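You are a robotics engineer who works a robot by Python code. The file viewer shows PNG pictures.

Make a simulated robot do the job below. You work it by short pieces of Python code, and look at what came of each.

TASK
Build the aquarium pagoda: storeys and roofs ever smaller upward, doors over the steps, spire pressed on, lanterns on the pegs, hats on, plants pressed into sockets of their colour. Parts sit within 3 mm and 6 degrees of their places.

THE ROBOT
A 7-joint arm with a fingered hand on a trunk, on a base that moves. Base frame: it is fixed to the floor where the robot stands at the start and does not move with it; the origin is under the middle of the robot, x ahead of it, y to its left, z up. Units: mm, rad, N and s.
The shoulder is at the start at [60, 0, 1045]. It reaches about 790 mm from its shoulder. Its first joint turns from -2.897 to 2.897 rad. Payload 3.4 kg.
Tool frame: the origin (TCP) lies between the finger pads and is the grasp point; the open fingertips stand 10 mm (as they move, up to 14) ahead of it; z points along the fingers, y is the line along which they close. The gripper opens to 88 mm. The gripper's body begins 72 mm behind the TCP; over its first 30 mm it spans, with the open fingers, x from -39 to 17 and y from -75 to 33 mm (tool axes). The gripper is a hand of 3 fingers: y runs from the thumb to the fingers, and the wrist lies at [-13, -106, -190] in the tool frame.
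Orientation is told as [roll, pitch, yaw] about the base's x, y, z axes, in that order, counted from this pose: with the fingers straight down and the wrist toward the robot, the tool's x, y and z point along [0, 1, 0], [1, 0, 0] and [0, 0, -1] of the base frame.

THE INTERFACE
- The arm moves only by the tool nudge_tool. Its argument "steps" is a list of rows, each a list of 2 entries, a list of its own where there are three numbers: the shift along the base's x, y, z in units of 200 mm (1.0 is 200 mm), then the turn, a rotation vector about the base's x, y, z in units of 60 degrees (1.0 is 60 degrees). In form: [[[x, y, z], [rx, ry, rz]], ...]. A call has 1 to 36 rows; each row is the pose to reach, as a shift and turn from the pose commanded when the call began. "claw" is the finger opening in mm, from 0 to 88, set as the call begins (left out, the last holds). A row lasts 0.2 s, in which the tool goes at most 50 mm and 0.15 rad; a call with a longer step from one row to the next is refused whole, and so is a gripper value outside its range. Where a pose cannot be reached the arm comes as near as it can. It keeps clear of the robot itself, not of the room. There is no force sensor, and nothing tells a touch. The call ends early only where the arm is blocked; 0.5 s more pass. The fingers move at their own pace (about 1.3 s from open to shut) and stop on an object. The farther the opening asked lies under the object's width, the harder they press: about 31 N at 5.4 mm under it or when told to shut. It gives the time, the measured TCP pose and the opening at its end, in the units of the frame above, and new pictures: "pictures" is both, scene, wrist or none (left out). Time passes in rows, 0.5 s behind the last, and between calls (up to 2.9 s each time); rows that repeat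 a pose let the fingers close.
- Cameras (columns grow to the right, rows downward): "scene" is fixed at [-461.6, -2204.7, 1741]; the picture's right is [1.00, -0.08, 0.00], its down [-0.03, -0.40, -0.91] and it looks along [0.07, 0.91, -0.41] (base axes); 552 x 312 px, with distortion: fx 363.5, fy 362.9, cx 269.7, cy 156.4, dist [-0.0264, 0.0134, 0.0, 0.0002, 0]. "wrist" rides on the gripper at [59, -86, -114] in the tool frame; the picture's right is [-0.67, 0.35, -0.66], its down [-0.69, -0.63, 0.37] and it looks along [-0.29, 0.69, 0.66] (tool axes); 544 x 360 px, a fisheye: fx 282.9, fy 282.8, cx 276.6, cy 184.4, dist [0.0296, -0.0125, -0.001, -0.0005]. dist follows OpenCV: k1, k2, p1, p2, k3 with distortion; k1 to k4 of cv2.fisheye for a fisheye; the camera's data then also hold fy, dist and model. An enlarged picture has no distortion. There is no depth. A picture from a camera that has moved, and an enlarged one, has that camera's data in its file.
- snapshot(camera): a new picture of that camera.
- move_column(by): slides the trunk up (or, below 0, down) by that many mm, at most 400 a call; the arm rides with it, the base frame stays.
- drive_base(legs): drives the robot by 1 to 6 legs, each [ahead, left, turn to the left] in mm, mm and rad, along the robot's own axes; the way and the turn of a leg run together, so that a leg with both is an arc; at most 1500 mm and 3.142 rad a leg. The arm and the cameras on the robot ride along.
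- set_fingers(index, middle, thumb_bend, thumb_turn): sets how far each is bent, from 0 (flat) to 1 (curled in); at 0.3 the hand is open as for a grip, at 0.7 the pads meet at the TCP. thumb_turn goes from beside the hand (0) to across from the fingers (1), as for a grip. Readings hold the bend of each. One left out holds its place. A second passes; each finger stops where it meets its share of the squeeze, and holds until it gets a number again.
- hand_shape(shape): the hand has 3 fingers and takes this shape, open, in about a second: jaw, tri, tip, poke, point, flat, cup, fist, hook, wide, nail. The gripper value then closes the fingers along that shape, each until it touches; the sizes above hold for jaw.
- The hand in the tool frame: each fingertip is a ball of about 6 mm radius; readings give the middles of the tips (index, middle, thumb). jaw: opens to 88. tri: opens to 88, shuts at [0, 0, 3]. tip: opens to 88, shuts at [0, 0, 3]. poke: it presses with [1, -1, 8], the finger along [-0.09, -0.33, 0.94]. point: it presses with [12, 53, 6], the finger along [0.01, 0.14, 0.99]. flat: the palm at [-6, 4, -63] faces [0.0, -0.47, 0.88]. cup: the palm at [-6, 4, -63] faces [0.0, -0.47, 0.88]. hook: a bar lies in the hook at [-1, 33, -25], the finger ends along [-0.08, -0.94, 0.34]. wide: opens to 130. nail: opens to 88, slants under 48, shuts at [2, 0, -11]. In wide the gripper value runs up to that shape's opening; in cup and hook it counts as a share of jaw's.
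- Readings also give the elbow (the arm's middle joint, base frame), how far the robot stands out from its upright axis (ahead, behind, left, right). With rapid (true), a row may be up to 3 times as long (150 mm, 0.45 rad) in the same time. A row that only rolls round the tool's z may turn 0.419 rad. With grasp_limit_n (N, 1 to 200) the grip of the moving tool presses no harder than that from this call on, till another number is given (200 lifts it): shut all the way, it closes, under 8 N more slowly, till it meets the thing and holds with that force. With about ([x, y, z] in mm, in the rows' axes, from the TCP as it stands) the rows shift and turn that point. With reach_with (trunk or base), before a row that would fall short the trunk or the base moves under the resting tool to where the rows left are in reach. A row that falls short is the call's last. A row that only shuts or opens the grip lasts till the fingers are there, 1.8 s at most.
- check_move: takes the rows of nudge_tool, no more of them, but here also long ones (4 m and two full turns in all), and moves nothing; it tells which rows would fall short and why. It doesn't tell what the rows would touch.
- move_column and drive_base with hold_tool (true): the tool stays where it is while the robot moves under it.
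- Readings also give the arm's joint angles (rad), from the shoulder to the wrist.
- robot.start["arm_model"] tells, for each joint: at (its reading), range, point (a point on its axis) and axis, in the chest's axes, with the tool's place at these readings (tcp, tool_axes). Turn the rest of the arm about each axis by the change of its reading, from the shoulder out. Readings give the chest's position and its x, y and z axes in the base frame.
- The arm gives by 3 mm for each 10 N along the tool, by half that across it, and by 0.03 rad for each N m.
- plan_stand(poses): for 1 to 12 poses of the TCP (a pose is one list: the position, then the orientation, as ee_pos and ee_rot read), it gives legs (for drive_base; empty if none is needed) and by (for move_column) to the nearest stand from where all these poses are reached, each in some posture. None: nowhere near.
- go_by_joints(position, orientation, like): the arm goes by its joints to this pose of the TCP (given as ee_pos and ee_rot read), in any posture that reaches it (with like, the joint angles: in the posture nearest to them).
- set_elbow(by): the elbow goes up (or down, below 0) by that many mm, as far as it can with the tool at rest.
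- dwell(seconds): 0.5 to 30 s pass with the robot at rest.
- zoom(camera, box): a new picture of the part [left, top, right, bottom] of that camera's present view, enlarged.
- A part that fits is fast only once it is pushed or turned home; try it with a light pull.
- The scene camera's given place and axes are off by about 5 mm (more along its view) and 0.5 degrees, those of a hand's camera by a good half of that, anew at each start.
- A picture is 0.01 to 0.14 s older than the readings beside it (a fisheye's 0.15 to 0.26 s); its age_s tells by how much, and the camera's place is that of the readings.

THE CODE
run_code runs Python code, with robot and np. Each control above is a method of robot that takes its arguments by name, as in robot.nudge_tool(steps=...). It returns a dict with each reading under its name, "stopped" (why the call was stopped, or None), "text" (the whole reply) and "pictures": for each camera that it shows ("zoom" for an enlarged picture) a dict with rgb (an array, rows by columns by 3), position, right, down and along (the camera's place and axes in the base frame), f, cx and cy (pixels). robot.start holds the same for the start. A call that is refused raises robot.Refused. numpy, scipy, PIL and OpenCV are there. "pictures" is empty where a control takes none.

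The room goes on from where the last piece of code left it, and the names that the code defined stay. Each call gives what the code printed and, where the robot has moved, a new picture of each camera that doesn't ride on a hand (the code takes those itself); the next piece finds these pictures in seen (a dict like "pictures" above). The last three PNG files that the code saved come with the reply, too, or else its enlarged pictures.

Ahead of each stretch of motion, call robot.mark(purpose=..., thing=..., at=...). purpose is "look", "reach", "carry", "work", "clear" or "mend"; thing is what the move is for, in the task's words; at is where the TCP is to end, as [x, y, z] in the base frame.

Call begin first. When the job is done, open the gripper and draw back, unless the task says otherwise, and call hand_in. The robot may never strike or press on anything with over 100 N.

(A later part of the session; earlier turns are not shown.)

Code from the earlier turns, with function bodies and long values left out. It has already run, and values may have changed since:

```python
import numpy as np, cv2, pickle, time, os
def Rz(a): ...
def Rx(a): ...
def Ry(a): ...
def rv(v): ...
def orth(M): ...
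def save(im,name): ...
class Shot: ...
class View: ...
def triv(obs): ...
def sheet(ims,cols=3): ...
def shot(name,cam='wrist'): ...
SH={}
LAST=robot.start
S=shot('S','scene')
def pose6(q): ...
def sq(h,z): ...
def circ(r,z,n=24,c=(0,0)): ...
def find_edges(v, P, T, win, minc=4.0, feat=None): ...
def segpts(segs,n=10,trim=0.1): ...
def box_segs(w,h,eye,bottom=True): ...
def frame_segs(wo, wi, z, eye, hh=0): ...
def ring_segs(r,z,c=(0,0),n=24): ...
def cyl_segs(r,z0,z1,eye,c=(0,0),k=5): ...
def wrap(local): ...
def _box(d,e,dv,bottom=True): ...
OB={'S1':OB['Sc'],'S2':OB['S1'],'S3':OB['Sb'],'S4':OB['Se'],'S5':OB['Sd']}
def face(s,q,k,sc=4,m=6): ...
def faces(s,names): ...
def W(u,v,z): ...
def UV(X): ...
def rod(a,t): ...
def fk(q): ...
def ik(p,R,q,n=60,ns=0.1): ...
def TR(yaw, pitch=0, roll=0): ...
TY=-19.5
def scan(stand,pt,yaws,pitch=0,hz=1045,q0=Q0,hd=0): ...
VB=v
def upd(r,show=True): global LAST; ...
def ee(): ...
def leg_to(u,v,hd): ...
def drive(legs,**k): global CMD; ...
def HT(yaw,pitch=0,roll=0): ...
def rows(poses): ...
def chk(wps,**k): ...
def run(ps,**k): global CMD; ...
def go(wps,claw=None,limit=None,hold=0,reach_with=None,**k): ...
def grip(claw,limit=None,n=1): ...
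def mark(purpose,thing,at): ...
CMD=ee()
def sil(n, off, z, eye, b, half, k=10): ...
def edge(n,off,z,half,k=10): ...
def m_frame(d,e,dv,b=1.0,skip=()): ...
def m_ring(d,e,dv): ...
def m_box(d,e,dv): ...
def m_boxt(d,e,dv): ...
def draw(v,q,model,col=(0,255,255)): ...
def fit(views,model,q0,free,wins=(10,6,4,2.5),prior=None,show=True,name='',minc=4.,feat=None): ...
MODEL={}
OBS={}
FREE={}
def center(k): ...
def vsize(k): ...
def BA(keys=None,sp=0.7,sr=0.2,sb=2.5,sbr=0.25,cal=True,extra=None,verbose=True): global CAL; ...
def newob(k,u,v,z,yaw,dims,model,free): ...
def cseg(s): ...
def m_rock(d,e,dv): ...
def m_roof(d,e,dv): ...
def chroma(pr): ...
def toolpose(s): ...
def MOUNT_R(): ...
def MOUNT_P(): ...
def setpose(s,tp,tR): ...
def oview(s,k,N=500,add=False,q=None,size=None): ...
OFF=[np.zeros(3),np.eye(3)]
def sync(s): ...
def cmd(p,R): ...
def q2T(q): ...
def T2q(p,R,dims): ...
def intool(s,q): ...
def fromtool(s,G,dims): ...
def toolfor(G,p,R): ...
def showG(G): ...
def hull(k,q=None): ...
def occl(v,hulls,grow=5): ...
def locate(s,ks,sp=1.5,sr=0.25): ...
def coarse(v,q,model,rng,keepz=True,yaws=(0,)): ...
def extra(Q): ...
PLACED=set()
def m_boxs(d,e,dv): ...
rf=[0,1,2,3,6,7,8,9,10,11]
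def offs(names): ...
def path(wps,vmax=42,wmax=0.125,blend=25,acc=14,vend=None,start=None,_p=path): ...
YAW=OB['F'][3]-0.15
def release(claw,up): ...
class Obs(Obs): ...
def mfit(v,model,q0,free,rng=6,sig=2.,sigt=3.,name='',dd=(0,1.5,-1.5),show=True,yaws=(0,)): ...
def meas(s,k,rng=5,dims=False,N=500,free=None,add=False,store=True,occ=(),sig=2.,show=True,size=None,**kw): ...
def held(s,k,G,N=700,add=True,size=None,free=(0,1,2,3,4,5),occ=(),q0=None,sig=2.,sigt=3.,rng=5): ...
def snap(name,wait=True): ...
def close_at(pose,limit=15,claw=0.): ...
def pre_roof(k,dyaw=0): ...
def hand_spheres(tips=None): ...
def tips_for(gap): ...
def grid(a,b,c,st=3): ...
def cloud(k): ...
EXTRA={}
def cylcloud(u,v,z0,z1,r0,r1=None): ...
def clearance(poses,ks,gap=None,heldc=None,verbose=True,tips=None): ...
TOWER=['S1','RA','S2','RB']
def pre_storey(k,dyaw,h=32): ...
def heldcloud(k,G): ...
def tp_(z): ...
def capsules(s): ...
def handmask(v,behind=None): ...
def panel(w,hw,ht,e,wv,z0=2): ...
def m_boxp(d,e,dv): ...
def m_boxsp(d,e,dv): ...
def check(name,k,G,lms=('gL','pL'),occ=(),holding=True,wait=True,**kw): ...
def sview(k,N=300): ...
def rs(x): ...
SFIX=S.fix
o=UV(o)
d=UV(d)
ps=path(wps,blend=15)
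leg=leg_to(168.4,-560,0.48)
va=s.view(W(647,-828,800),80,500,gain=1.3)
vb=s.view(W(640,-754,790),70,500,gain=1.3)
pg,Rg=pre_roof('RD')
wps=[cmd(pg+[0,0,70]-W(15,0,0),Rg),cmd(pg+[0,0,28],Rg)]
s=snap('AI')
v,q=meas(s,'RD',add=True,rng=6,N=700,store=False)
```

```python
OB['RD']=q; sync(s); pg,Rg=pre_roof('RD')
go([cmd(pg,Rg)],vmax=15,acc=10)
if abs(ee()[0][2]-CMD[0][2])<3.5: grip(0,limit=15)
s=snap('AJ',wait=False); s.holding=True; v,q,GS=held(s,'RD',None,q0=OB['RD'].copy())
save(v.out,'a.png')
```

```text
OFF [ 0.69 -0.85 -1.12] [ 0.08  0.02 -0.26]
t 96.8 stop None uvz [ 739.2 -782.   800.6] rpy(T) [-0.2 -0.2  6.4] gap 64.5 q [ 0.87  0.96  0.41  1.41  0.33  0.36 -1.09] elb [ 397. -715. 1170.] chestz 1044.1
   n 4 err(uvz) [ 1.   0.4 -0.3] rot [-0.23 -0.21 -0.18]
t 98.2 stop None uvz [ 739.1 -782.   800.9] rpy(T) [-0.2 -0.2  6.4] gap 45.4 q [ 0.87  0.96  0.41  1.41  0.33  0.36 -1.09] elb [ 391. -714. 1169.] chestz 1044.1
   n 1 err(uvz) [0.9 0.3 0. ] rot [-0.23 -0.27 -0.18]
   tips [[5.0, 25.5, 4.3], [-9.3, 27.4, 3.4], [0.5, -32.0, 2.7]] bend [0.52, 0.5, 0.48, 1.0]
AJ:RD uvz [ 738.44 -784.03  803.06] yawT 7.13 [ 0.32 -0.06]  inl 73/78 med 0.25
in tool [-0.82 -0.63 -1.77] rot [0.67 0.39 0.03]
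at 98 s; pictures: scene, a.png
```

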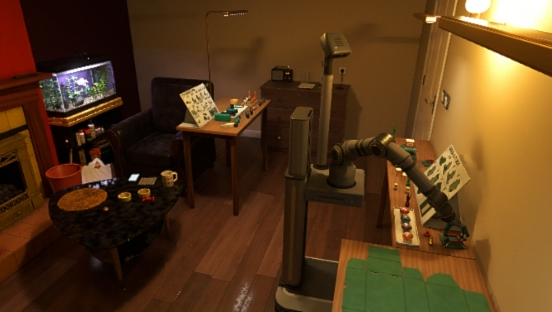

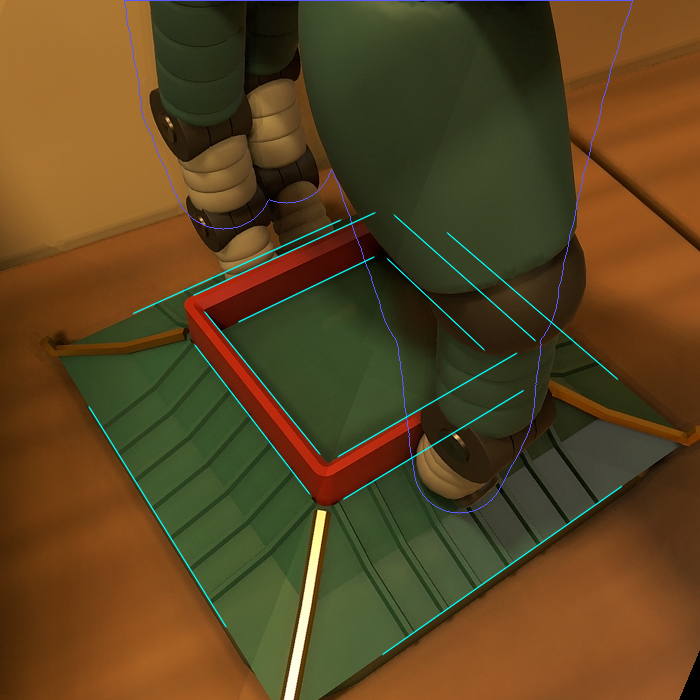

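```python
mark('carry','third roof',W(610,48.7,948))
go([(CMD[0]+[0,0,16],CMD[1])],vmax=10,acc=6)
s=snap('AK'); s.holding=True; v,q,GS=held(s,'RD',GS); print(LAST['fingertips'],LAST['finger_gap'])
save(v.out,'a.png')
```

```text
t 99.4 stop None uvz [ 737.3 -780.   817.4] rpy(T) [-0.1 -0.2  6.4] gap 41.6 q [ 0.87  0.92  0.41  1.43  0.33  0.38 -1.07] elb [ 393. -709. 1182.] chestz 1044.1
   n 3 err(uvz) [-1.   2.3  0.5] rot [-0.12 -0.2  -0.18]
AK:RD uvz [ 738.7  -780.74  817.13] yawT 7.01 [3.74 1.05]  inl 63/69 med 0.24
in tool [-1.    0.31 -0.73] rot [0.47 3.77 1.12]
[[5.3, 24.2, 4.7], [-9.4, 26.6, 3.7], [0.3, -28.2, 3.8]] 40.4
at 100 s; pictures: scene, a.png
```

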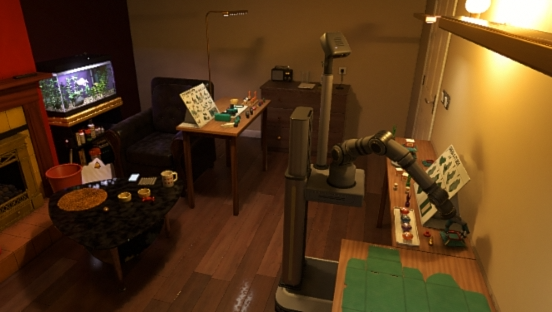

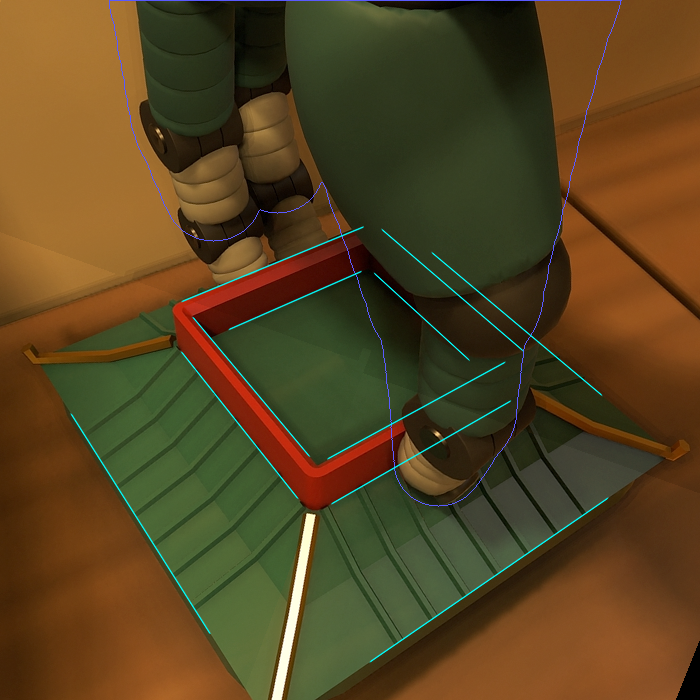

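```python
sync(s); hc=heldcloud('RD',GS)
Rc=toolfor(GS,np.zeros(3),Rz(YAW-0.3))[1]
wps=[(CMD[0]+[0,0,30],CMD[1]),(W(650,-783,930),Rc),(W(600,-750,985),Rc)]
clearance(path(wps,blend=20),['board','spire','eggs'],heldc=hc)
clearance([(W(600,v,985),Rc) for v in range(-750,-200,20)],['board','gplant','pplantB','pplantF'],heldc=hc)
go(wps,blend=20,vmax=35)
r=drive([leg_to(180,-20,0.5)]); CURSTAND=3
s=snap('AL'); s.holding=True; v,q,G2=held(s,'RD',GS)
save(sheet([v,s.full['rgb']]),'a.png')
```

```text
OFF [-0.03 -2.57  0.48] [0.1  0.09 0.07]
clear: {'wall': (23.3, 'held', 0), 'table': (23.4, 'held', 0), 'spire': (29.6, 'held', 2)}
clear: {}
t 102.2 stop None uvz [ 601.1 -748.5  986.1] rpy(T) [-3.9 -1.   0.5] gap 40.0 q [ 1.24  0.04  0.58  2.07  0.65  0.55 -1.16] elb [ 260. -581. 1307.] chestz 1044.1
   n 10 err(uvz) [1.1 1.5 1.1] rot [-0.14  0.12 -0.12]
t 105.3 stop None uvz [ 602.6 -222.6  986.1] rpy(T) [-3.8 -0.8  0.5] gap 39.5 q [ 1.24  0.04  0.58  2.07  0.65  0.55 -1.16] elb [ 267.  -52. 1304.] chestz 1045.3
stand [173.26 -18.63] 1.1080547763005733
AL:RD uvz [ 601.92 -223.51  986.52] yawT 0.76 [0.9  0.67]  inl 66/70 med 0.23
in tool [-1.15  0.35 -0.95] rot [0.17 4.76 1.53]
at 106 s; pictures: scene, a.png
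```

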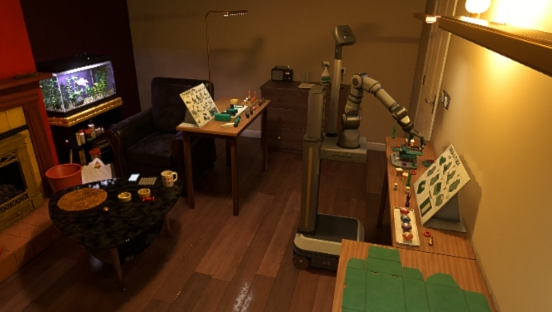

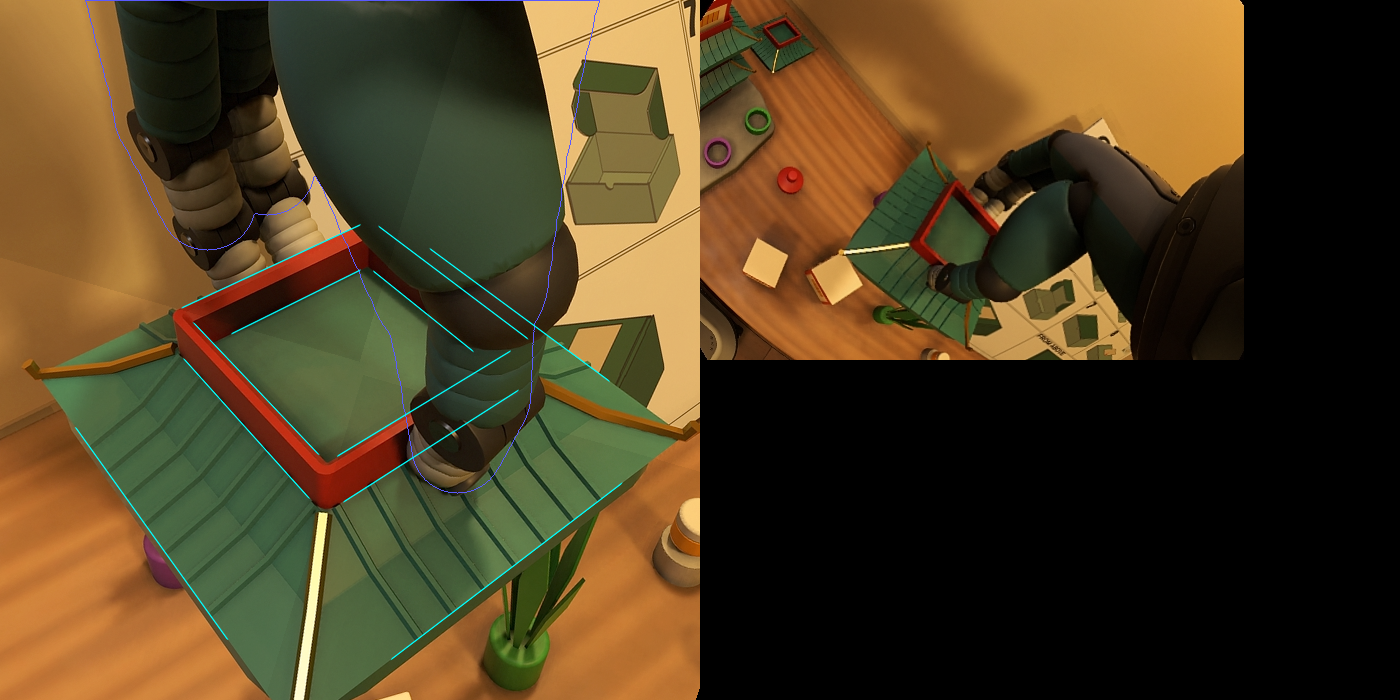

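```python
GS=G2
for l in ('gR','pR','S5','RC'): meas(s,l,add=True,rng=8,occ=['RD','RA','RB'])
locate(s,['gR','pR','S5','RC'],sp=3,sr=0.25)
s.add(W(640,-112,790),50); s.add(W(592,-290,800),60)
sync(s)
AX=W(610.1,48.6,0)[:2]; zt=893.2+36+20; Rt_=Rz(YAW-0.4)
def tp_(z): return cmd(*toolfor(GS,np.r_[AX,z],Rt_))
wps=[(tp_(zt+28)[0]-W(0,25,0),tp_(0)[1]),tp_(zt+9)]
clearance(path(wps,blend=15),TOWER,heldc=heldcloud('RD',GS))
chk(wps,blend=15); go(wps,blend=15)
s,v,q,GS=check('AM','RD',GS,('gL','pL'),occ=['RA','RB','S3'])
save(sheet([v,s.full['rgb']]),'a.png')
```

```text
AL:gR uvz [644.11 -40.05 805.08] yawT 0.00 [0. 0.]  inl 46/48 med 0.09
AL:pR uvz [586.21 -41.73 805.53] yawT 0.00 [0. 0.]  inl 48/48 med 0.09
AL:S5 uvz [ 547.03 -154.64  779.4 ] yawT 15.61 [0. 0.]  inl 48/52 med 0.10
AL:RC uvz [750.36  57.81 803.27] yawT 2.21 [0. 0.]  inl 116/117 med 0.28
locate AL [0.92 0.78 0.67] [-0.04 -0.04  0.05] sd [0.11 0.26 0.26 0.08 0.03 0.01] [('gR', 0.13), ('pR', 0.13), ('S5', 0.3), ('RC', 0.34)]
OFF [ 0.09 -0.98 -0.06] [ 0.12  0.1  -0.14]
clear: {'S3': (16.8, 'held', 7), 'RB': (36.7, 'held', 9)}
10 rows: every row is in reach
fingertips at the last pose, as now bent (base frame): [[616.0, -161.0, 954.0], [612.0, -174.0, 956.0], [563.0, -148.0, 954.0]]
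t 108.2 stop None uvz [611.5  50.1 957. ] rpy(T) [-4.8 -1.7  0.7] gap 39.5 q [ 1.17 -0.46  1.28  2.33  0.73  0.35 -0.41] elb [ 222.   90. 1281.] chestz 1044.5
   n 10 err(uvz) [ 1.7  1.4 -0.1] rot [-0.17 -0.28 -0.  ]
locate AM [ 1.09 -0.03  0.07] [-0.   -0.06  0.07] sd [0.26 0.29 0.27 0.11 0.1  0.04] [('gL', 0.25), ('pL', 0.19)]
AM:RD uvz [611.07  48.17 958.82] yawT 1.28 [ 0.18 -0.48]  inl 66/70 med 0.22
in tool [-1.17  0.47 -1.05] rot [0.24 4.9  1.28]
hand off aim [ 0.85 -0.41  0.5 ]
at 109 s; pictures: scene, a.png
```

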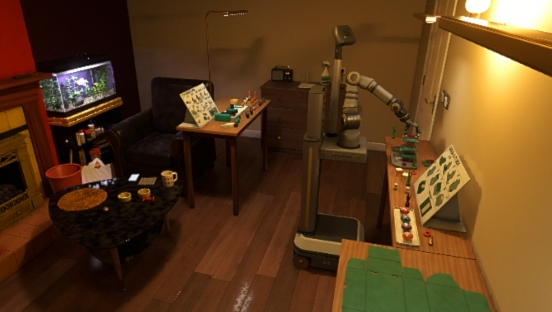

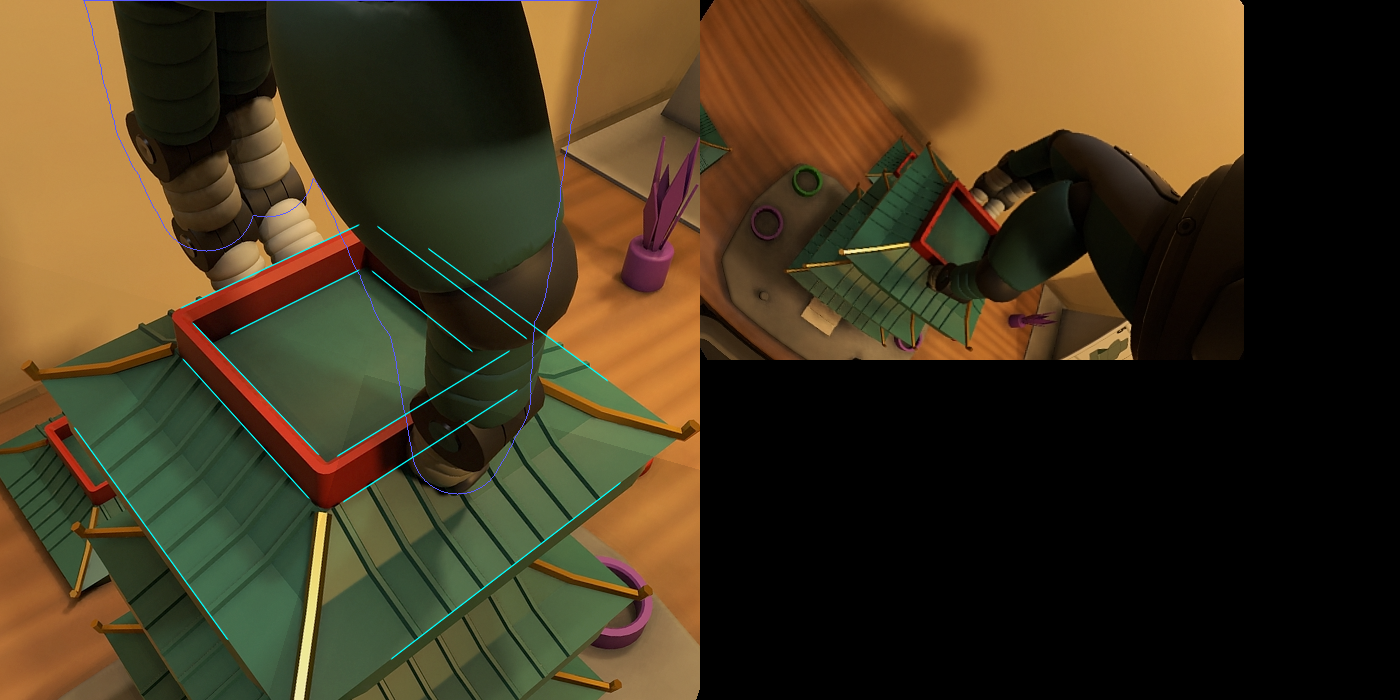

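```python
vb,qb=meas(s,'RB',add=True,occ=['RD','S3'],rng=0,free=[0,1,3],N=600); va,qa=meas(s,'RA',occ=['RD','RB','S3','S2'],rng=0,free=[0,1,3],N=600)
print(UV(OB['RB']),UV(OB['RA']))
locate(s,['gL','pL','RB'],sp=1.0,sr=0.12); OB['RD']=fromtool(s,GS,OB['RD'][6:]); print(UV(OB['RD']))
sync(s)
run([tp_(zt+z) for z in (7,5,2.7,0.5,-1.5,-2.5)])
s,v,q,G2=check('AN','RD',GS,('gL','pL'),occ=['RA','RB','S3'],rng=3); print('seat',zt)
save(sheet([vb,v]),'a.png')
```

```text
AM:RB uvz [610.45  48.04 901.28] yawT 0.94 [0. 0.]  inl 18/20 med 0.14
AM:RA uvz [609.83  48.91 853.45] yawT 1.12 [0. 0.]  inl 15/20 med 0.23
[609.87  48.22 901.28] [610.23  48.76 853.45]
locate AM [ 0.56  0.05 -0.16] [-0.02 -0.27  0.03] sd [0.16 0.18 0.24 0.07 0.07 0.04] [('gL', 0.25), ('pL', 0.19), ('RB', 0.55)]
[610.53  48.25 958.59]
OFF [-0.23 -0.65 -0.34] [ 0.09  0.54 -0.28]
t 110.0 stop None uvz [609.2  51.4 948.1] rpy(T) [-5.  -1.1  0.4] gap 39.5 q [ 1.22 -0.45  1.35  2.33  0.72  0.33 -0.39] elb [ 228.   89. 1284.] chestz 1044.6
   n 6 err(uvz) [-0.2  2.4  2.9] rot [-0.24 -0.33 -0.07]
locate AN [ 1.47  0.34 -0.59] [ 0.   -0.06  0.12] sd [0.24 0.27 0.27 0.11 0.1  0.04] [('gL', 0.24), ('pL', 0.11)]
AN:RD uvz [610.54  49.08 949.14] yawT 0.79 [0.  0.3]  inl 65/69 med 0.21
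in tool [-1.22  0.39 -1.21] rot [0.27 5.03 1.44]
hand off aim [0.52 0.51 2.29]
seat 949.2
at 111 s; pictures: scene, a.png
```

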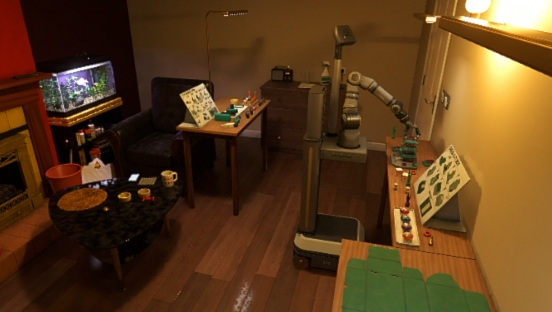

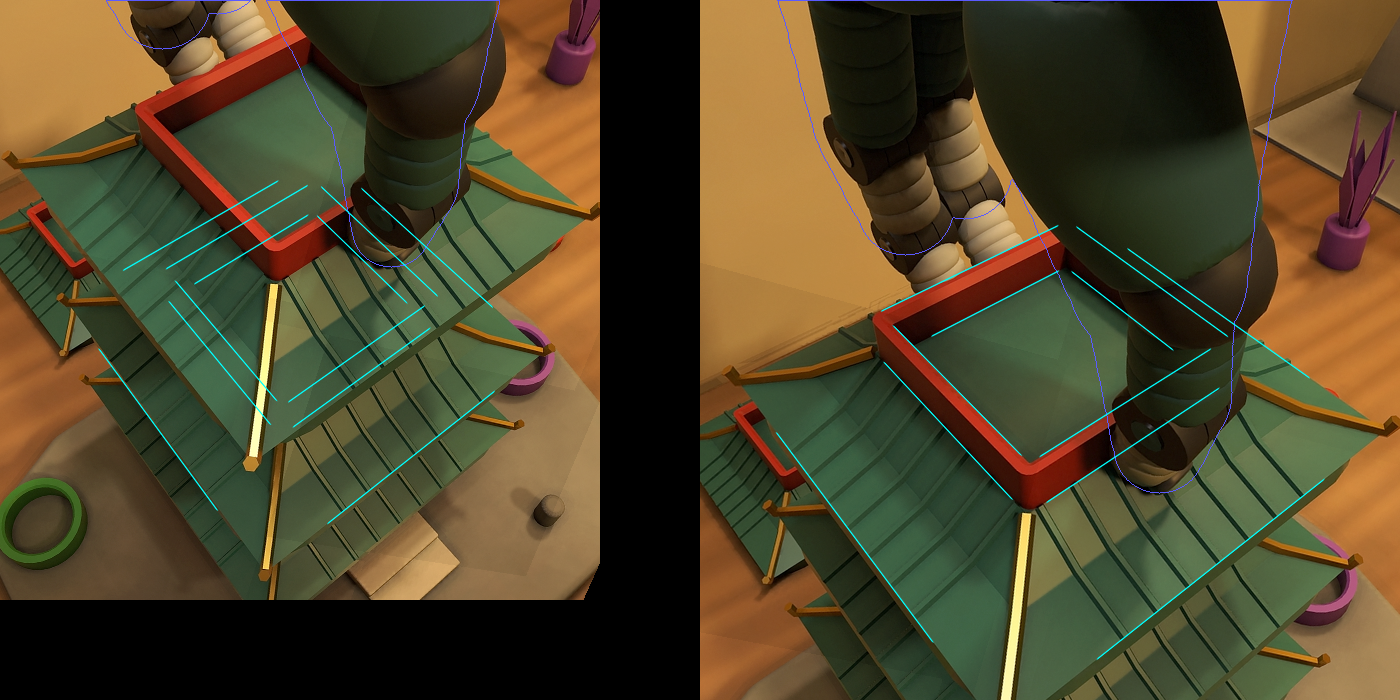

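```python
mark('clear','third roof',CMD[0]+[0,0,30])
release(58,2.2)
q0=OB['RD'].copy(); q0[4:6]=0
s,v,q,G2=check('AO','RD',None,('gL','pL'),q0=q0,free=(0,1,2,3),occ=['RA','RB'],holding=False,rng=2); PLACED.add('RD'); TOWER.append('RD')
vs=[]
for sh in (SH['AG'],SH['B'],S):
    vv=sh.view(W(592,-290,840),170,450,gain=1.3); vv.dots(EXTRA['gplant'][::7],r=1); vs.append(vv)
save(sheet([v]),'a.png'); save(sheet(vs),'b.png')
EXTRA['hat1']=cylcloud(640,-112,780,800,15,6)
for dy in (0,-90):
    pg,Rg=pre_storey('S4',dy); clearance([(pg+[0,0,z],Rg) for z in range(0,140,10)],TOWER+['S5','gplant','pplantB','board','hat1'],gap=56)
```

```text
t 111.7 stop None uvz [608.9  50.3 948.6] rpy(T) [-5.  -0.7  0.4] gap 57.2 q [ 1.22 -0.45  1.34  2.33  0.72  0.33 -0.39] elb [ 228.   89. 1284.] chestz 1044.5
   n 4 err(uvz) [-0.5  1.3  1.2] rot [-0.24  0.01 -0.07]
locate AO [-0.33  0.22  1.7 ] [ 0.03 -0.06 -0.  ] sd [0.24 0.27 0.27 0.11 0.1  0.04] [('gL', 0.13), ('pL', 0.14)]
AO:RD uvz [609.81  48.02 949.17] yawT 0.88 [0. 0.]  inl 59/65 med 0.22
in tool [-1.15  0.2  -1.57] rot [0.46 4.95 0.82]
hand off aim [-0.02 -0.65 -0.24]
clear: {'table': (17.9, 'finger', 0), 'board': (21.5, 'finger', 0), 'S5': (24.4, 'finger', 0), 'gplant': (25.4, 'palm', 3)}
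clear: {'gplant': (6.3, 'finger', 7), 'table': (17.9, 'finger', 0), 'S5': (28.0, 'finger', 0)}
at 112 s; pictures: scene, a.png, b.png
```

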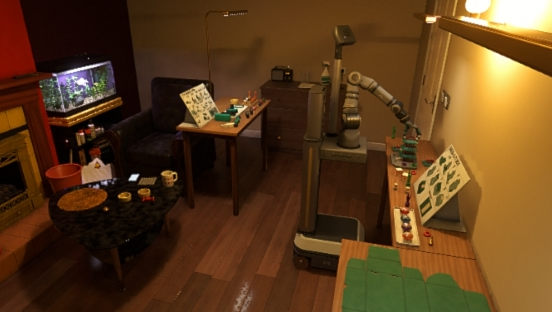

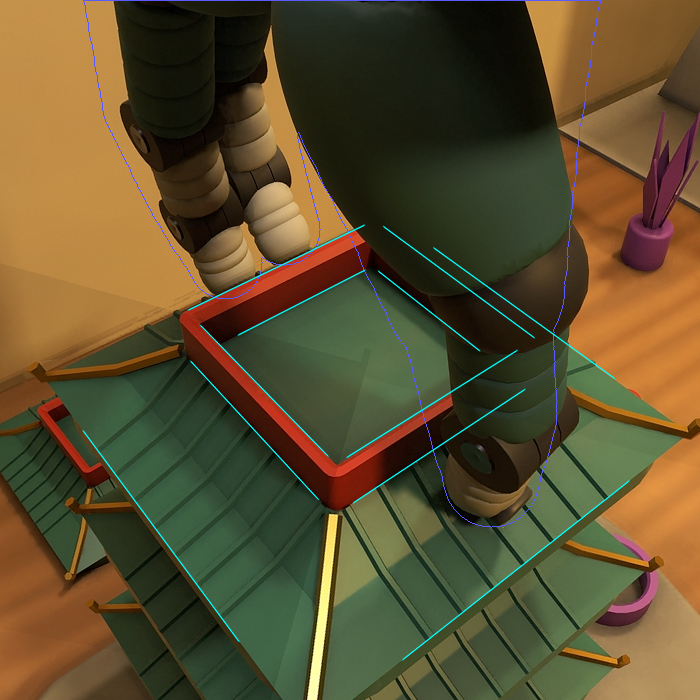

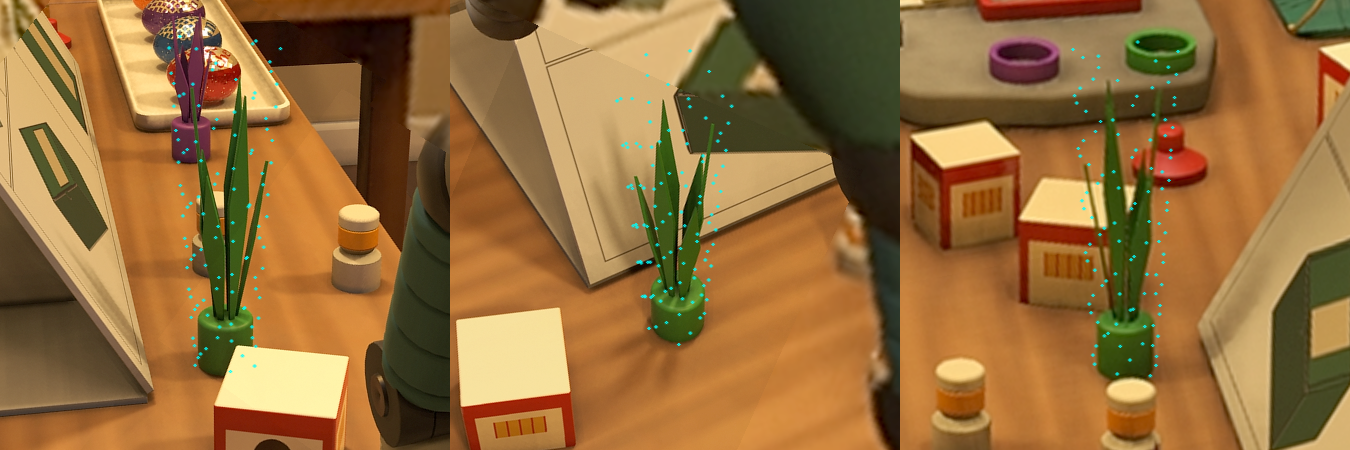

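```python
OB['RD'][:2]=W(610.0,48.3,0)[:2]
OFF[0]=W(-0.5,-0.5,-0.6); OFF[1]=np.eye(3)
OB['S4x']=OB['S4'].copy(); MODEL['S4x']=m_box; FREE['S4x']=FREE['S4']
for k in [k for k in OBS if k[1]=='S4']: OBS[k[0],'S4x']=OBS.pop(k)
pg,Rg=pre_storey('S4',0)
mark('reach','fourth storey',pg)
wps=[(CMD[0]+[0,0,32],CMD[1]),cmd(W(600,-100,965),HT(-10)),cmd(pg+[0,0,75]+W(0,12,0),Rg),cmd(pg+[0,0,30],Rg)]
clearance(path(wps,blend=15)[2:],TOWER+['S5','S4','gplant','pplantB','board','hat1'],gap=57)
chk(wps,blend=15); go(wps,blend=15)
s=snap('AP'); MODEL['S4']=m_boxp; OB['S4'][6:]=[39.25,35.8]; v,q=meas(s,'S4',add=True,store=False,N=600); showG(intool(s,q))
save(sheet([v,s.full['rgb']]),'a.png')
```

```text
clear: {'S4': (17.1, 'finger', 9), 'gplant': (24.9, 'palm', 9), 'RD': (28.1, 'finger', 0), 'S5': (31.1, 'finger', 9), 'board': (34.2, 'finger', 9)}
12 rows: every row is in reach
fingertips at the last pose, as now bent (base frame): [[508.0, -418.0, 834.0], [499.0, -428.0, 834.0], [451.0, -375.0, 835.0]]
t 115.0 stop None uvz [ 585.1 -215.7  836.3] rpy(T) [  0.1  -0.2 -21.3] gap 57.2 q [ 1.23  0.4   0.64  2.3   0.36 -0.12 -0.69] elb [ 298. -134. 1275.] chestz 1044.4
   n 12 err(uvz) [ 0.2  0.9 -1. ] rot [ 0.02 -0.26 -0.14]
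AP:S4 uvz [ 585.03 -217.12  778.57] yawT -21.22 [0. 0.]  inl 75/77 med 0.19
in tool [ 0.   -0.3  58.07] rot [-0.05 -0.02  0.26]
at 116 s; pictures: scene, a.png
```

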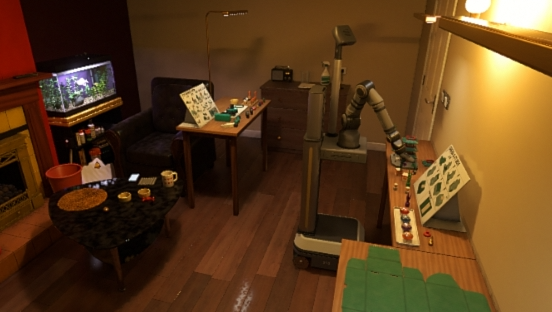

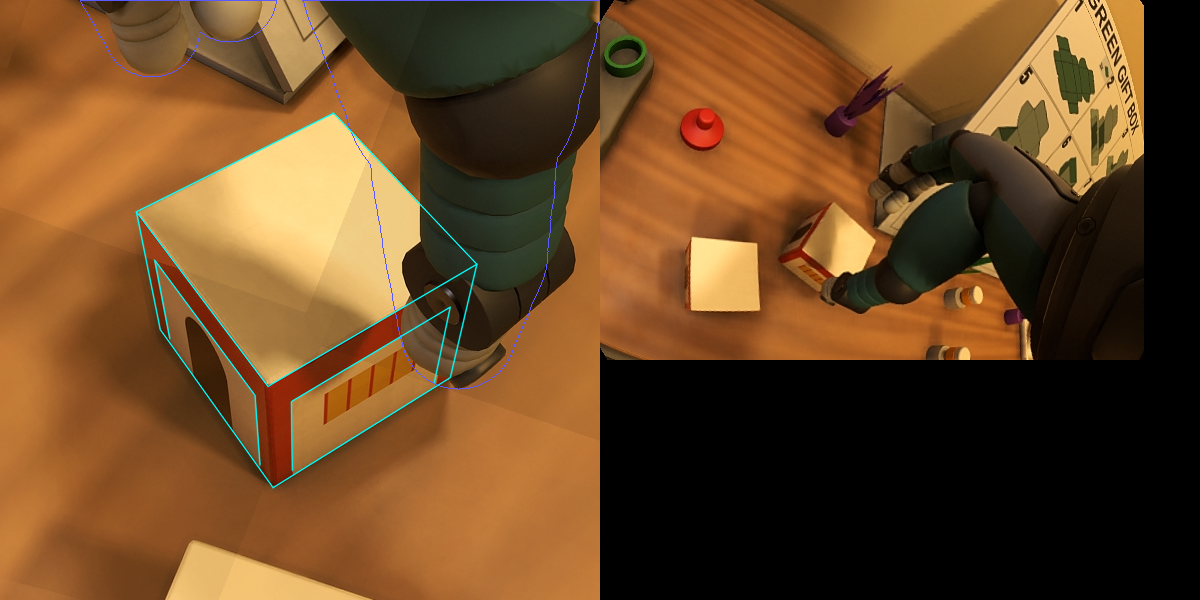

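```python
s.add(W(640,-112,790),55); s.add(W(708,-214,820),120); s.add(W(580,-377,800),70); s.add(W(521,-351,800),70); s.add(center('S5'),80)
OB['S4']=q; sync(s); pg,Rg=pre_storey('S4',0)
go([cmd(pg,Rg)],vmax=15,acc=10)
assert abs(ee()[0][2]-CMD[0][2])<3.5
grip(0,limit=15)
s=snap('AQ'); s.holding=True; v0,q,GS=held(s,'S4',None,q0=OB['S4'].copy(),free=(0,1,2,3),N=600)
assert np.linalg.norm(GS[0]-[0,0,28.5])<4
AX=W(610.1,48.4,0)[:2]; Rt_=Rz(YAW+90); zf=949.2-8.0
OFF[0]=W(-0.8,-0.5,-0.6); OFF[1]=np.eye(3)
mark('carry','fourth storey',tp_(zf)[0])
wps=[(CMD[0]+[0,0,60],CMD[1]),(W(590,-150,960),HT(10)),(W(605,-20,1012),HT(65)),tp_(zf+35),tp_(zf+14)]
clearance(path(wps,blend=18)[1:-1],TOWER+['S5','gplant','pplantB','board'],heldc=heldcloud('S4',GS))
chk(wps,blend=18); go(wps,blend=18)
s=snap('AR'); s.holding=True; save(sheet([v0,s.full['rgb']]),'a.png')
```

```text
OFF [-0.25  0.61  0.66] [0.08 0.25 0.02]
t 116.7 stop None uvz [ 585.7 -216.2  806.7] rpy(T) [ -0.2   0.1 -21.2] gap 57.2 q [ 1.18  0.51  0.59  2.29  0.34 -0.21 -0.71] elb [ 310. -156. 1258.] chestz 1044.4
   n 4 err(uvz) [ 0.8  0.  -1. ] rot [-0.22 -0.13  0.02]
t 118.3 stop None uvz [ 585.6 -216.2  806.5] rpy(T) [ -0.2   0.1 -21.3] gap 35.5 q [ 1.18  0.51  0.59  2.29  0.34 -0.21 -0.71] elb [ 313. -154. 1258.] chestz 1044.4
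   n 1 err(uvz) [ 0.7 -0.  -1.2] rot [-0.22 -0.13 -0.09]
   tips [[4.7, 23.8, 3.2], [-9.2, 22.5, 2.7], [-0.4, -23.5, 2.7]] bend [0.55, 0.55, 0.53, 1.0]
AQ:S4 uvz [ 584.63 -216.22  779.23] yawT -21.75 [0. 0.]  inl 56/65 med 0.38
in tool [-0.43  0.45 27.52] rot [-0.5   0.11 -0.23]
clear: {'RD': (9.0, 'held', 18), 'gplant': (26.0, 'palm', 0), 'S5': (27.5, 'held', 0), 'S3': (28.4, 'held', 18), 'table': (41.5, 'held', 0)}
21 rows: every row is in reach
fingertips at the last pose, as now bent (base frame): [[592.0, -134.0, 979.0], [605.0, -139.0, 979.0], [582.0, -181.0, 980.0]]
t 123.4 stop None uvz [608.1  47.6 982.1] rpy(T) [ 0.   0.1 91.9] gap 34.1 q [ 1.14  0.68  1.35  1.79 -0.02  1.09 -1.45] elb [ 336. -162. 1241.] chestz 1044.2
   n 21 err(uvz) [-0.7  0.1 -0. ] rot [ 0.17  0.11 -0.05]
at 124 s; pictures: scene, a.png
```

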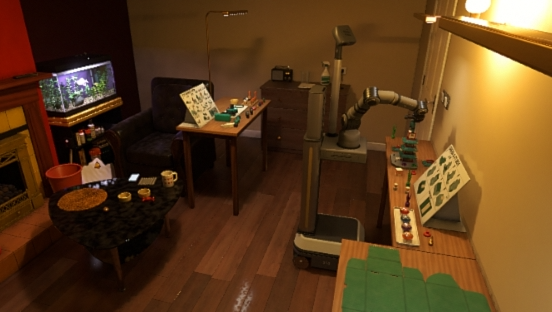

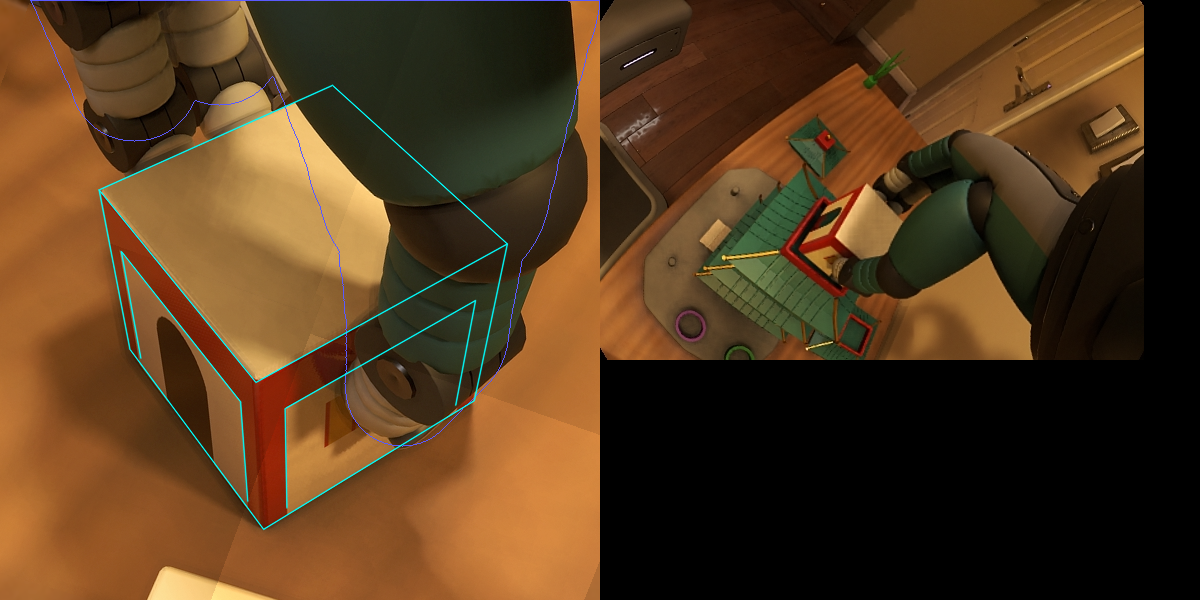

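```python
print(LAST['fingertips'])
for l in ('pR','gR'): meas(s,l,add=True,rng=5,occ=['RA','RB','RD'])
q0=fromtool(s,GS,OB['S4'][6:])
v=oview(s,'S4',700,add=True,q=q0,size=110); draw(v,q0,m_boxp); save(v.out,'a.png')
```

```text
[[4.7, 23.8, 3.2], [-9.2, 22.5, 2.7], [-0.4, -23.5, 2.7]]
AR:pR uvz [585.   -40.81 805.55] yawT 0.00 [0. 0.]  inl 48/48 med 0.07
AR:gR uvz [642.92 -39.27 805.2 ] yawT 0.00 [0. 0.]  inl 45/45 med 0.10
at 124 s; pictures: a.png
```

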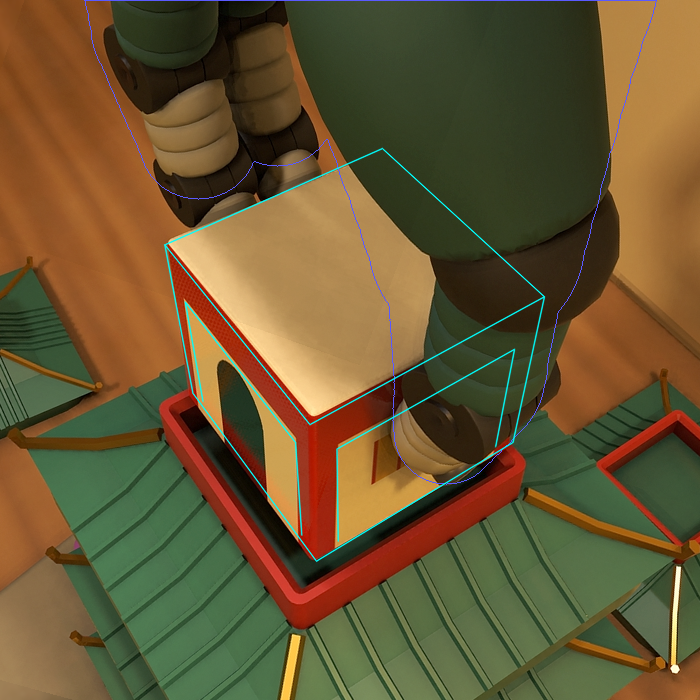

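```python
meas(s,'RC',add=True,rng=4,occ=['RD','RB','RA','S4'])
locate(s,['pR','gR','RC'],sp=1.0,sr=0.12)
v,q,GS=held(s,'S4',GS,add=False,rng=3)
v2,q2=meas(s,'RD',add=True,occ=['S4'],rng=2,N=700,size=125,store=False,sig=0.5); print('RD known',UV(OB['RD']))
s.add(W(560,257,795),130); s.add(W(545,490,830),140); s.add(W(553,-5,800),45); s.add(W(551,105,800),45)
save(sheet([v,v2]),'a.png')
```

```text
AR:RC uvz [749.02  58.64 803.66] yawT 2.29 [0. 0.]  inl 75/77 med 0.40
locate AR [ 1.85 -0.24  0.19] [ 0.01 -0.07  0.05] sd [0.17 0.3  0.22 0.1  0.06 0.02] [('pR', 0.1), ('gR', 0.13), ('RC', 0.41)]
AR:S4 uvz [610.55  47.32 953.64] yawT 91.52 [1.99 0.43]  inl 59/65 med 0.14
in tool [ 0.38  0.38 27.61] rot [-0.33  2.1   0.33]
AR:RD uvz [609.77  48.37 949.25] yawT 1.00 [0. 0.]  inl 58/67 med 0.22
RD known [610.    48.3  949.17]
at 124 s; pictures: a.png
```

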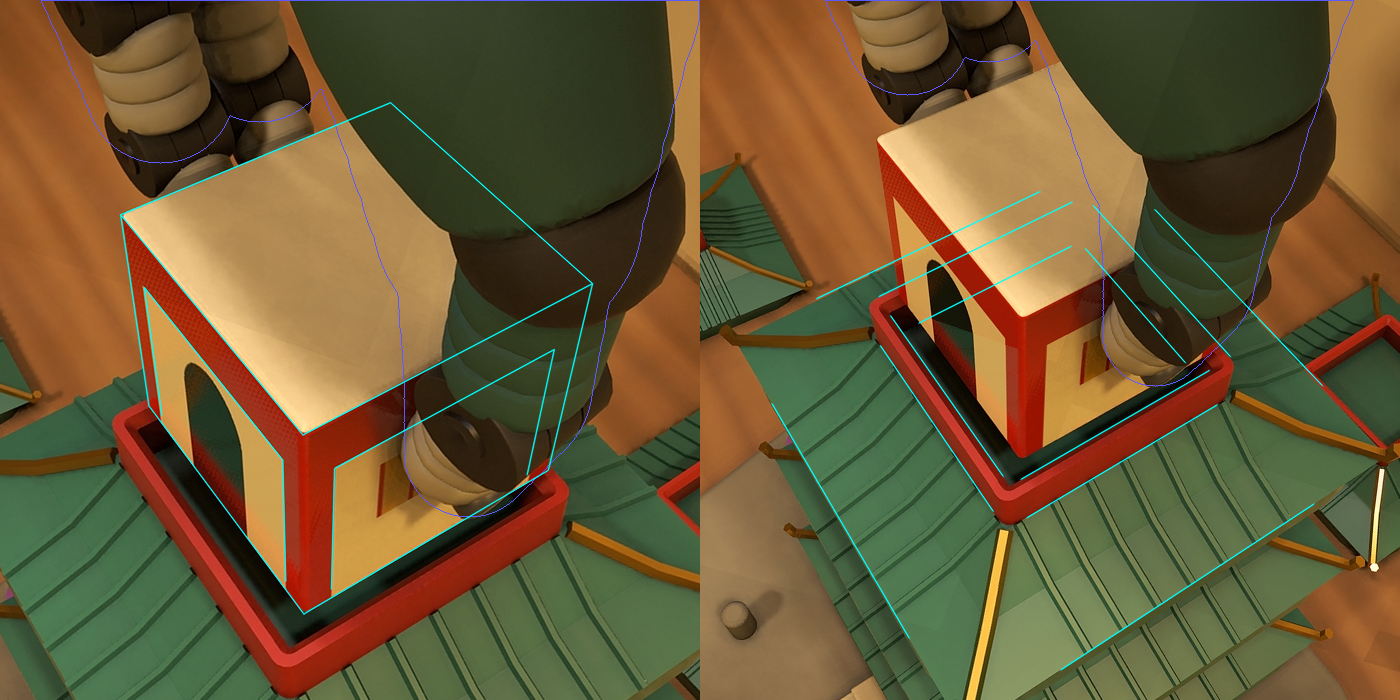

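```python
sync(s); AX=W(610.0,48.4,0)[:2]
run([tp_(zf+z) for z in (11.5,9.5,7,4,1.2,-1,-2)])
MODEL['S4']=m_boxsp
s,v,q,G2=check('AS','S4',GS,('pR','gR','RC'),occ=['RA','RB','RD'],rng=3); print(zf)
save(v.out,'a.png')
```

```text
OFF [-2.05  0.55  0.87] [-0.13  0.    0.06]
t 125.6 stop None uvz [606.8  48.  968.3] rpy(T) [-1.8 -0.5 91.7] gap 33.9 q [ 1.17  0.69  1.36  1.85 -0.03  1.02 -1.49] elb [ 333. -163. 1239.] chestz 1044.3
   n 7 err(uvz) [-0.5 -0.4  0.6] rot [ 0.32  0.27 -0.05]
locate AS [ 1.83 -1.18 -0.73] [-0.   -0.06  0.  ] sd [0.15 0.28 0.23 0.1  0.06 0.02] [('pR', 0.11), ('gR', 0.13), ('RC', 0.29)]
AS:S4 uvz [609.8   46.73 941.26] yawT 91.38 [-0.23  0.12]  inl 46/54 med 0.22
in tool [ 0.37  0.1  26.9 ] rot [-0.47  1.86  0.51]
hand off aim [-0.17 -1.41  1.35]
941.2
at 126 s; pictures: scene, a.png
```

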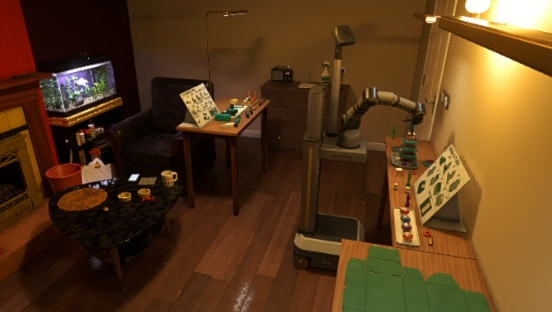

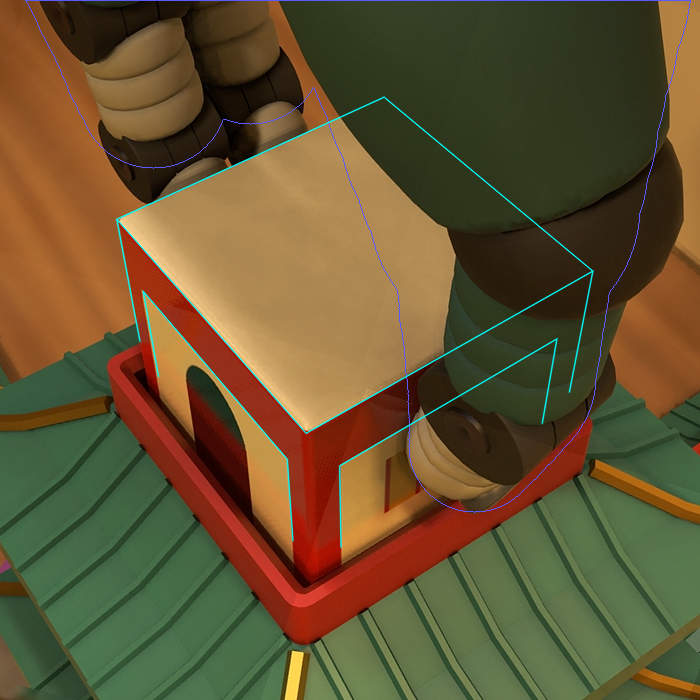

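```python
v2,q2=meas(s,'RD',occ=['S4'],rng=2,N=700,size=125,store=False,sig=0.5)
p=(CMD[0]+W(0.2,1.5,2.2),CMD[1]); run([p])
mark('clear','fourth storey',CMD[0]+[0,0,35])
grip(58)
q0=OB['S4'].copy(); q0[4:6]=0
s,v,q,G2=check('AT','S4',None,('pR','gR','RC'),q0=q0,free=(0,1,2,3),occ=['RA','RB','RD'],holding=False,rng=2); PLACED.add('S4'); TOWER.append('S4')
v2,q2=meas(s,'RD',occ=['S4'],add=True,rng=2,N=700,size=125,store=False,sig=0.5)
save(sheet([v,v2]),'a.png')
for roll in (0,5,8):
    q=OB['RC']; Rg=HT(q[3]-TY+90,0,roll); pg=q[:3]+[0,0,-1]
    print(roll,UV(pg+Rg@[-13,-106,-190])); clearance([(pg+[0,0,z],Rg) for z in range(0,220,10)],TOWER,gap=56)
```

```text
AS:RD uvz [609.85  48.14 949.17] yawT 1.10 [0. 0.]  inl 38/47 med 0.07
t 126.8 stop None uvz [607.3  48.8 968.6] rpy(T) [-1.9 -0.3 91.7] gap 33.9 q [ 1.17  0.69  1.36  1.85 -0.03  1.02 -1.49] elb [ 338. -165. 1240.] chestz 1044.1
   n 1 err(uvz) [-0.2 -1.1 -1.3] rot [ 0.15  0.15 -0.05]
t 128.2 stop None uvz [607.3  48.9 968.9] rpy(T) [-2.1 -0.3 91.9] gap 56.0 q [ 1.17  0.69  1.36  1.85 -0.03  1.02 -1.49] elb [ 338. -165. 1240.] chestz 1044.2
   n 1 err(uvz) [-0.2 -1.  -1. ] rot [0.15 0.04 0.12]
   tips [[4.9, 35.1, 3.6], [-8.9, 34.9, 4.5], [0.0, -36.1, 1.9]] bend [0.44, 0.44, 0.46, 0.99]
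locate AT [ 2.09 -0.66  0.21] [-0.01 -0.07  0.07] sd [0.15 0.28 0.23 0.1  0.06 0.02] [('pR', 0.12), ('gR', 0.14), ('RC', 0.38)]
AT:S4 uvz [609.93  47.6  942.05] yawT 91.23 [0. 0.]  inl 44/51 med 0.21
in tool [ 0.87 -0.46 27.11] rot [-0.64  1.99  0.38]
hand off aim [ 0.27 -1.45  0.18]
AT:RD uvz [610.16  48.31 949.55] yawT 1.36 [0. 0.]  inl 38/41 med 0.12
0 [768.64 -46.72 992.67]
clear: {'wall': (-0.6, 'wrist', 21), 'table': (12.7, 'finger', 0), 'RD': (31.6, 'cam', 1), 'RB': (39.7, 'cam', 0)}
5 [785.13 -46.05 990.81]
clear: {'wall': (-17.1, 'wrist', 21), 'table': (12.7, 'finger', 0), 'RD': (39.0, 'cam', 0)}
8 [794.93 -45.65 989.01]
clear: {'wall': (-26.9, 'wrist', 21), 'table': (12.7, 'finger', 0), 'RD': (44.0, 'cam', 0)}
at 129 s; pictures: scene, a.png
```

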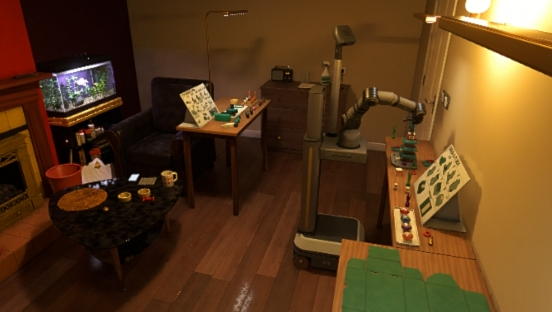

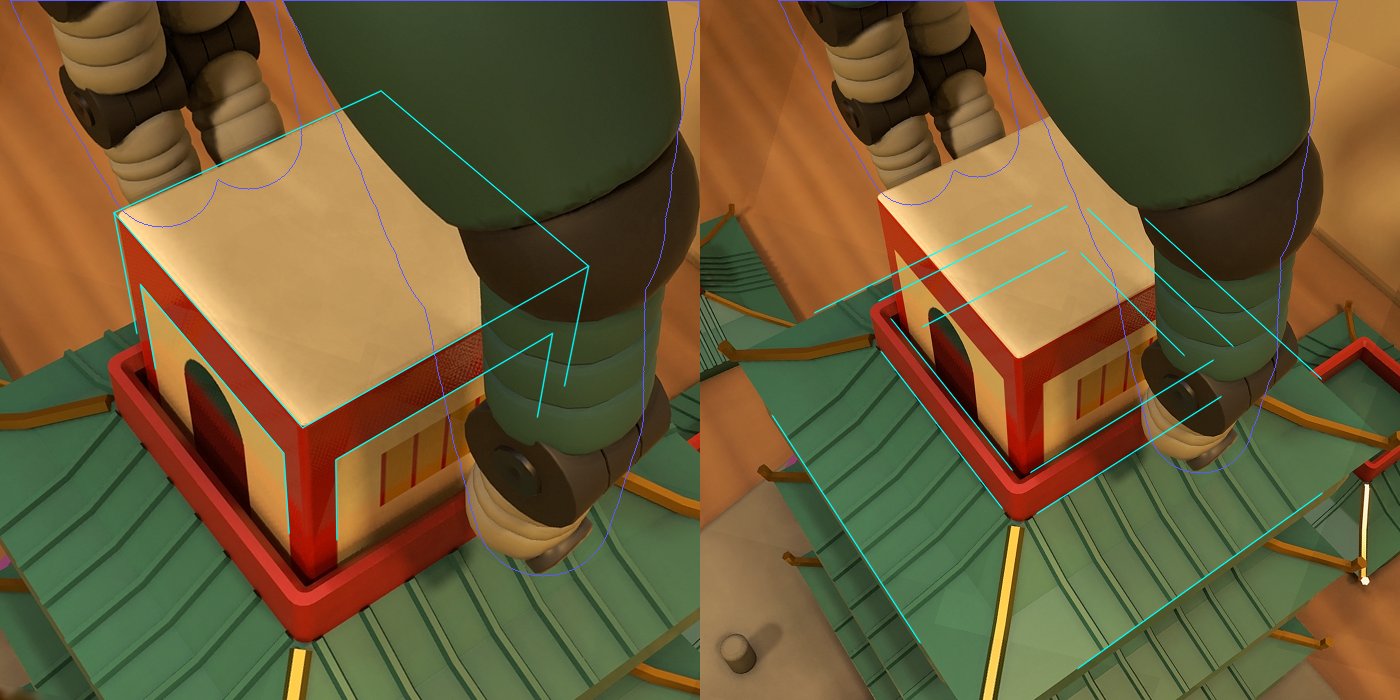

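```python
OB['S4'][:3]=W(610.1,48.0,941.3)
OB['RCx']=OB['RC'].copy(); MODEL['RCx']=m_roof; FREE['RCx']=FREE['RC']
for k in [k for k in OBS if k[1]=='RC']: OBS[k[0],'RCx']=OBS.pop(k)
OFF[0]=W(-1.5,0,-0.3); OFF[1]=np.eye(3)
def pre_RC():
    q=OB['RC']; Rg=HT(q[3]-TY+90,0,-3); return q[:3]+[0,0,-0.8]+Rg@[0.3,0,0],Rg
pg,Rg=pre_RC()
mark('reach','fourth roof',pg)
wps=[(CMD[0]+[0,0,32],CMD[1]),cmd(W(735,56,985),Rg),cmd(pg+[0,0,90],Rg),cmd(pg+[0,0,28],Rg)]
clearance(path(wps,blend=15)[2:],TOWER+['RC'],gap=56)
chk(wps,blend=15); go(wps,blend=15)
s=snap('AU'); v,q=meas(s,'RC',add=True,store=False,N=700); showG(intool(s,q))
sc=shot('S_AU','scene'); sc.fix=SFIX; sc.add(ee()[0]+[0,0,100],400)
save(sheet([v,sc.view(ee()[0]+[0,0,100],400,700,gain=1.3)]),'a.png')
```

```text
clear: {'wall': (11.1, 'wrist', 5), 'RC': (19.9, 'finger', 8), 'S4': (27.1, 'finger', 0), 'RD': (28.8, 'cam', 8), 'table': (40.6, 'finger', 8)}
11 rows: every row is in reach
fingertips at the last pose, as now bent (base frame): [[731.0, -159.0, 827.0], [745.0, -164.0, 827.0], [715.0, -229.0, 828.0]]
t 132.0 stop None uvz [749.6  59.6 831.6] rpy(T) [-3.  -0.1 92.4] gap 56.1 q [ 0.54  1.24  0.95  1.09 -0.26  1.07 -1.58] elb [ 469. -125. 1111.] chestz 1044.0
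   n 11 err(uvz) [0. 1. 1.] rot [ 0.12 -0.03  0.05]
AU:RC uvz [749.83  60.09 803.46] yawT 2.38 [0. 0.]  inl 92/96 med 0.33
in tool [ 1.99  1.2  27.66] rot [-90.13  -0.06   2.92]
at 132 s; pictures: scene, a.png
```

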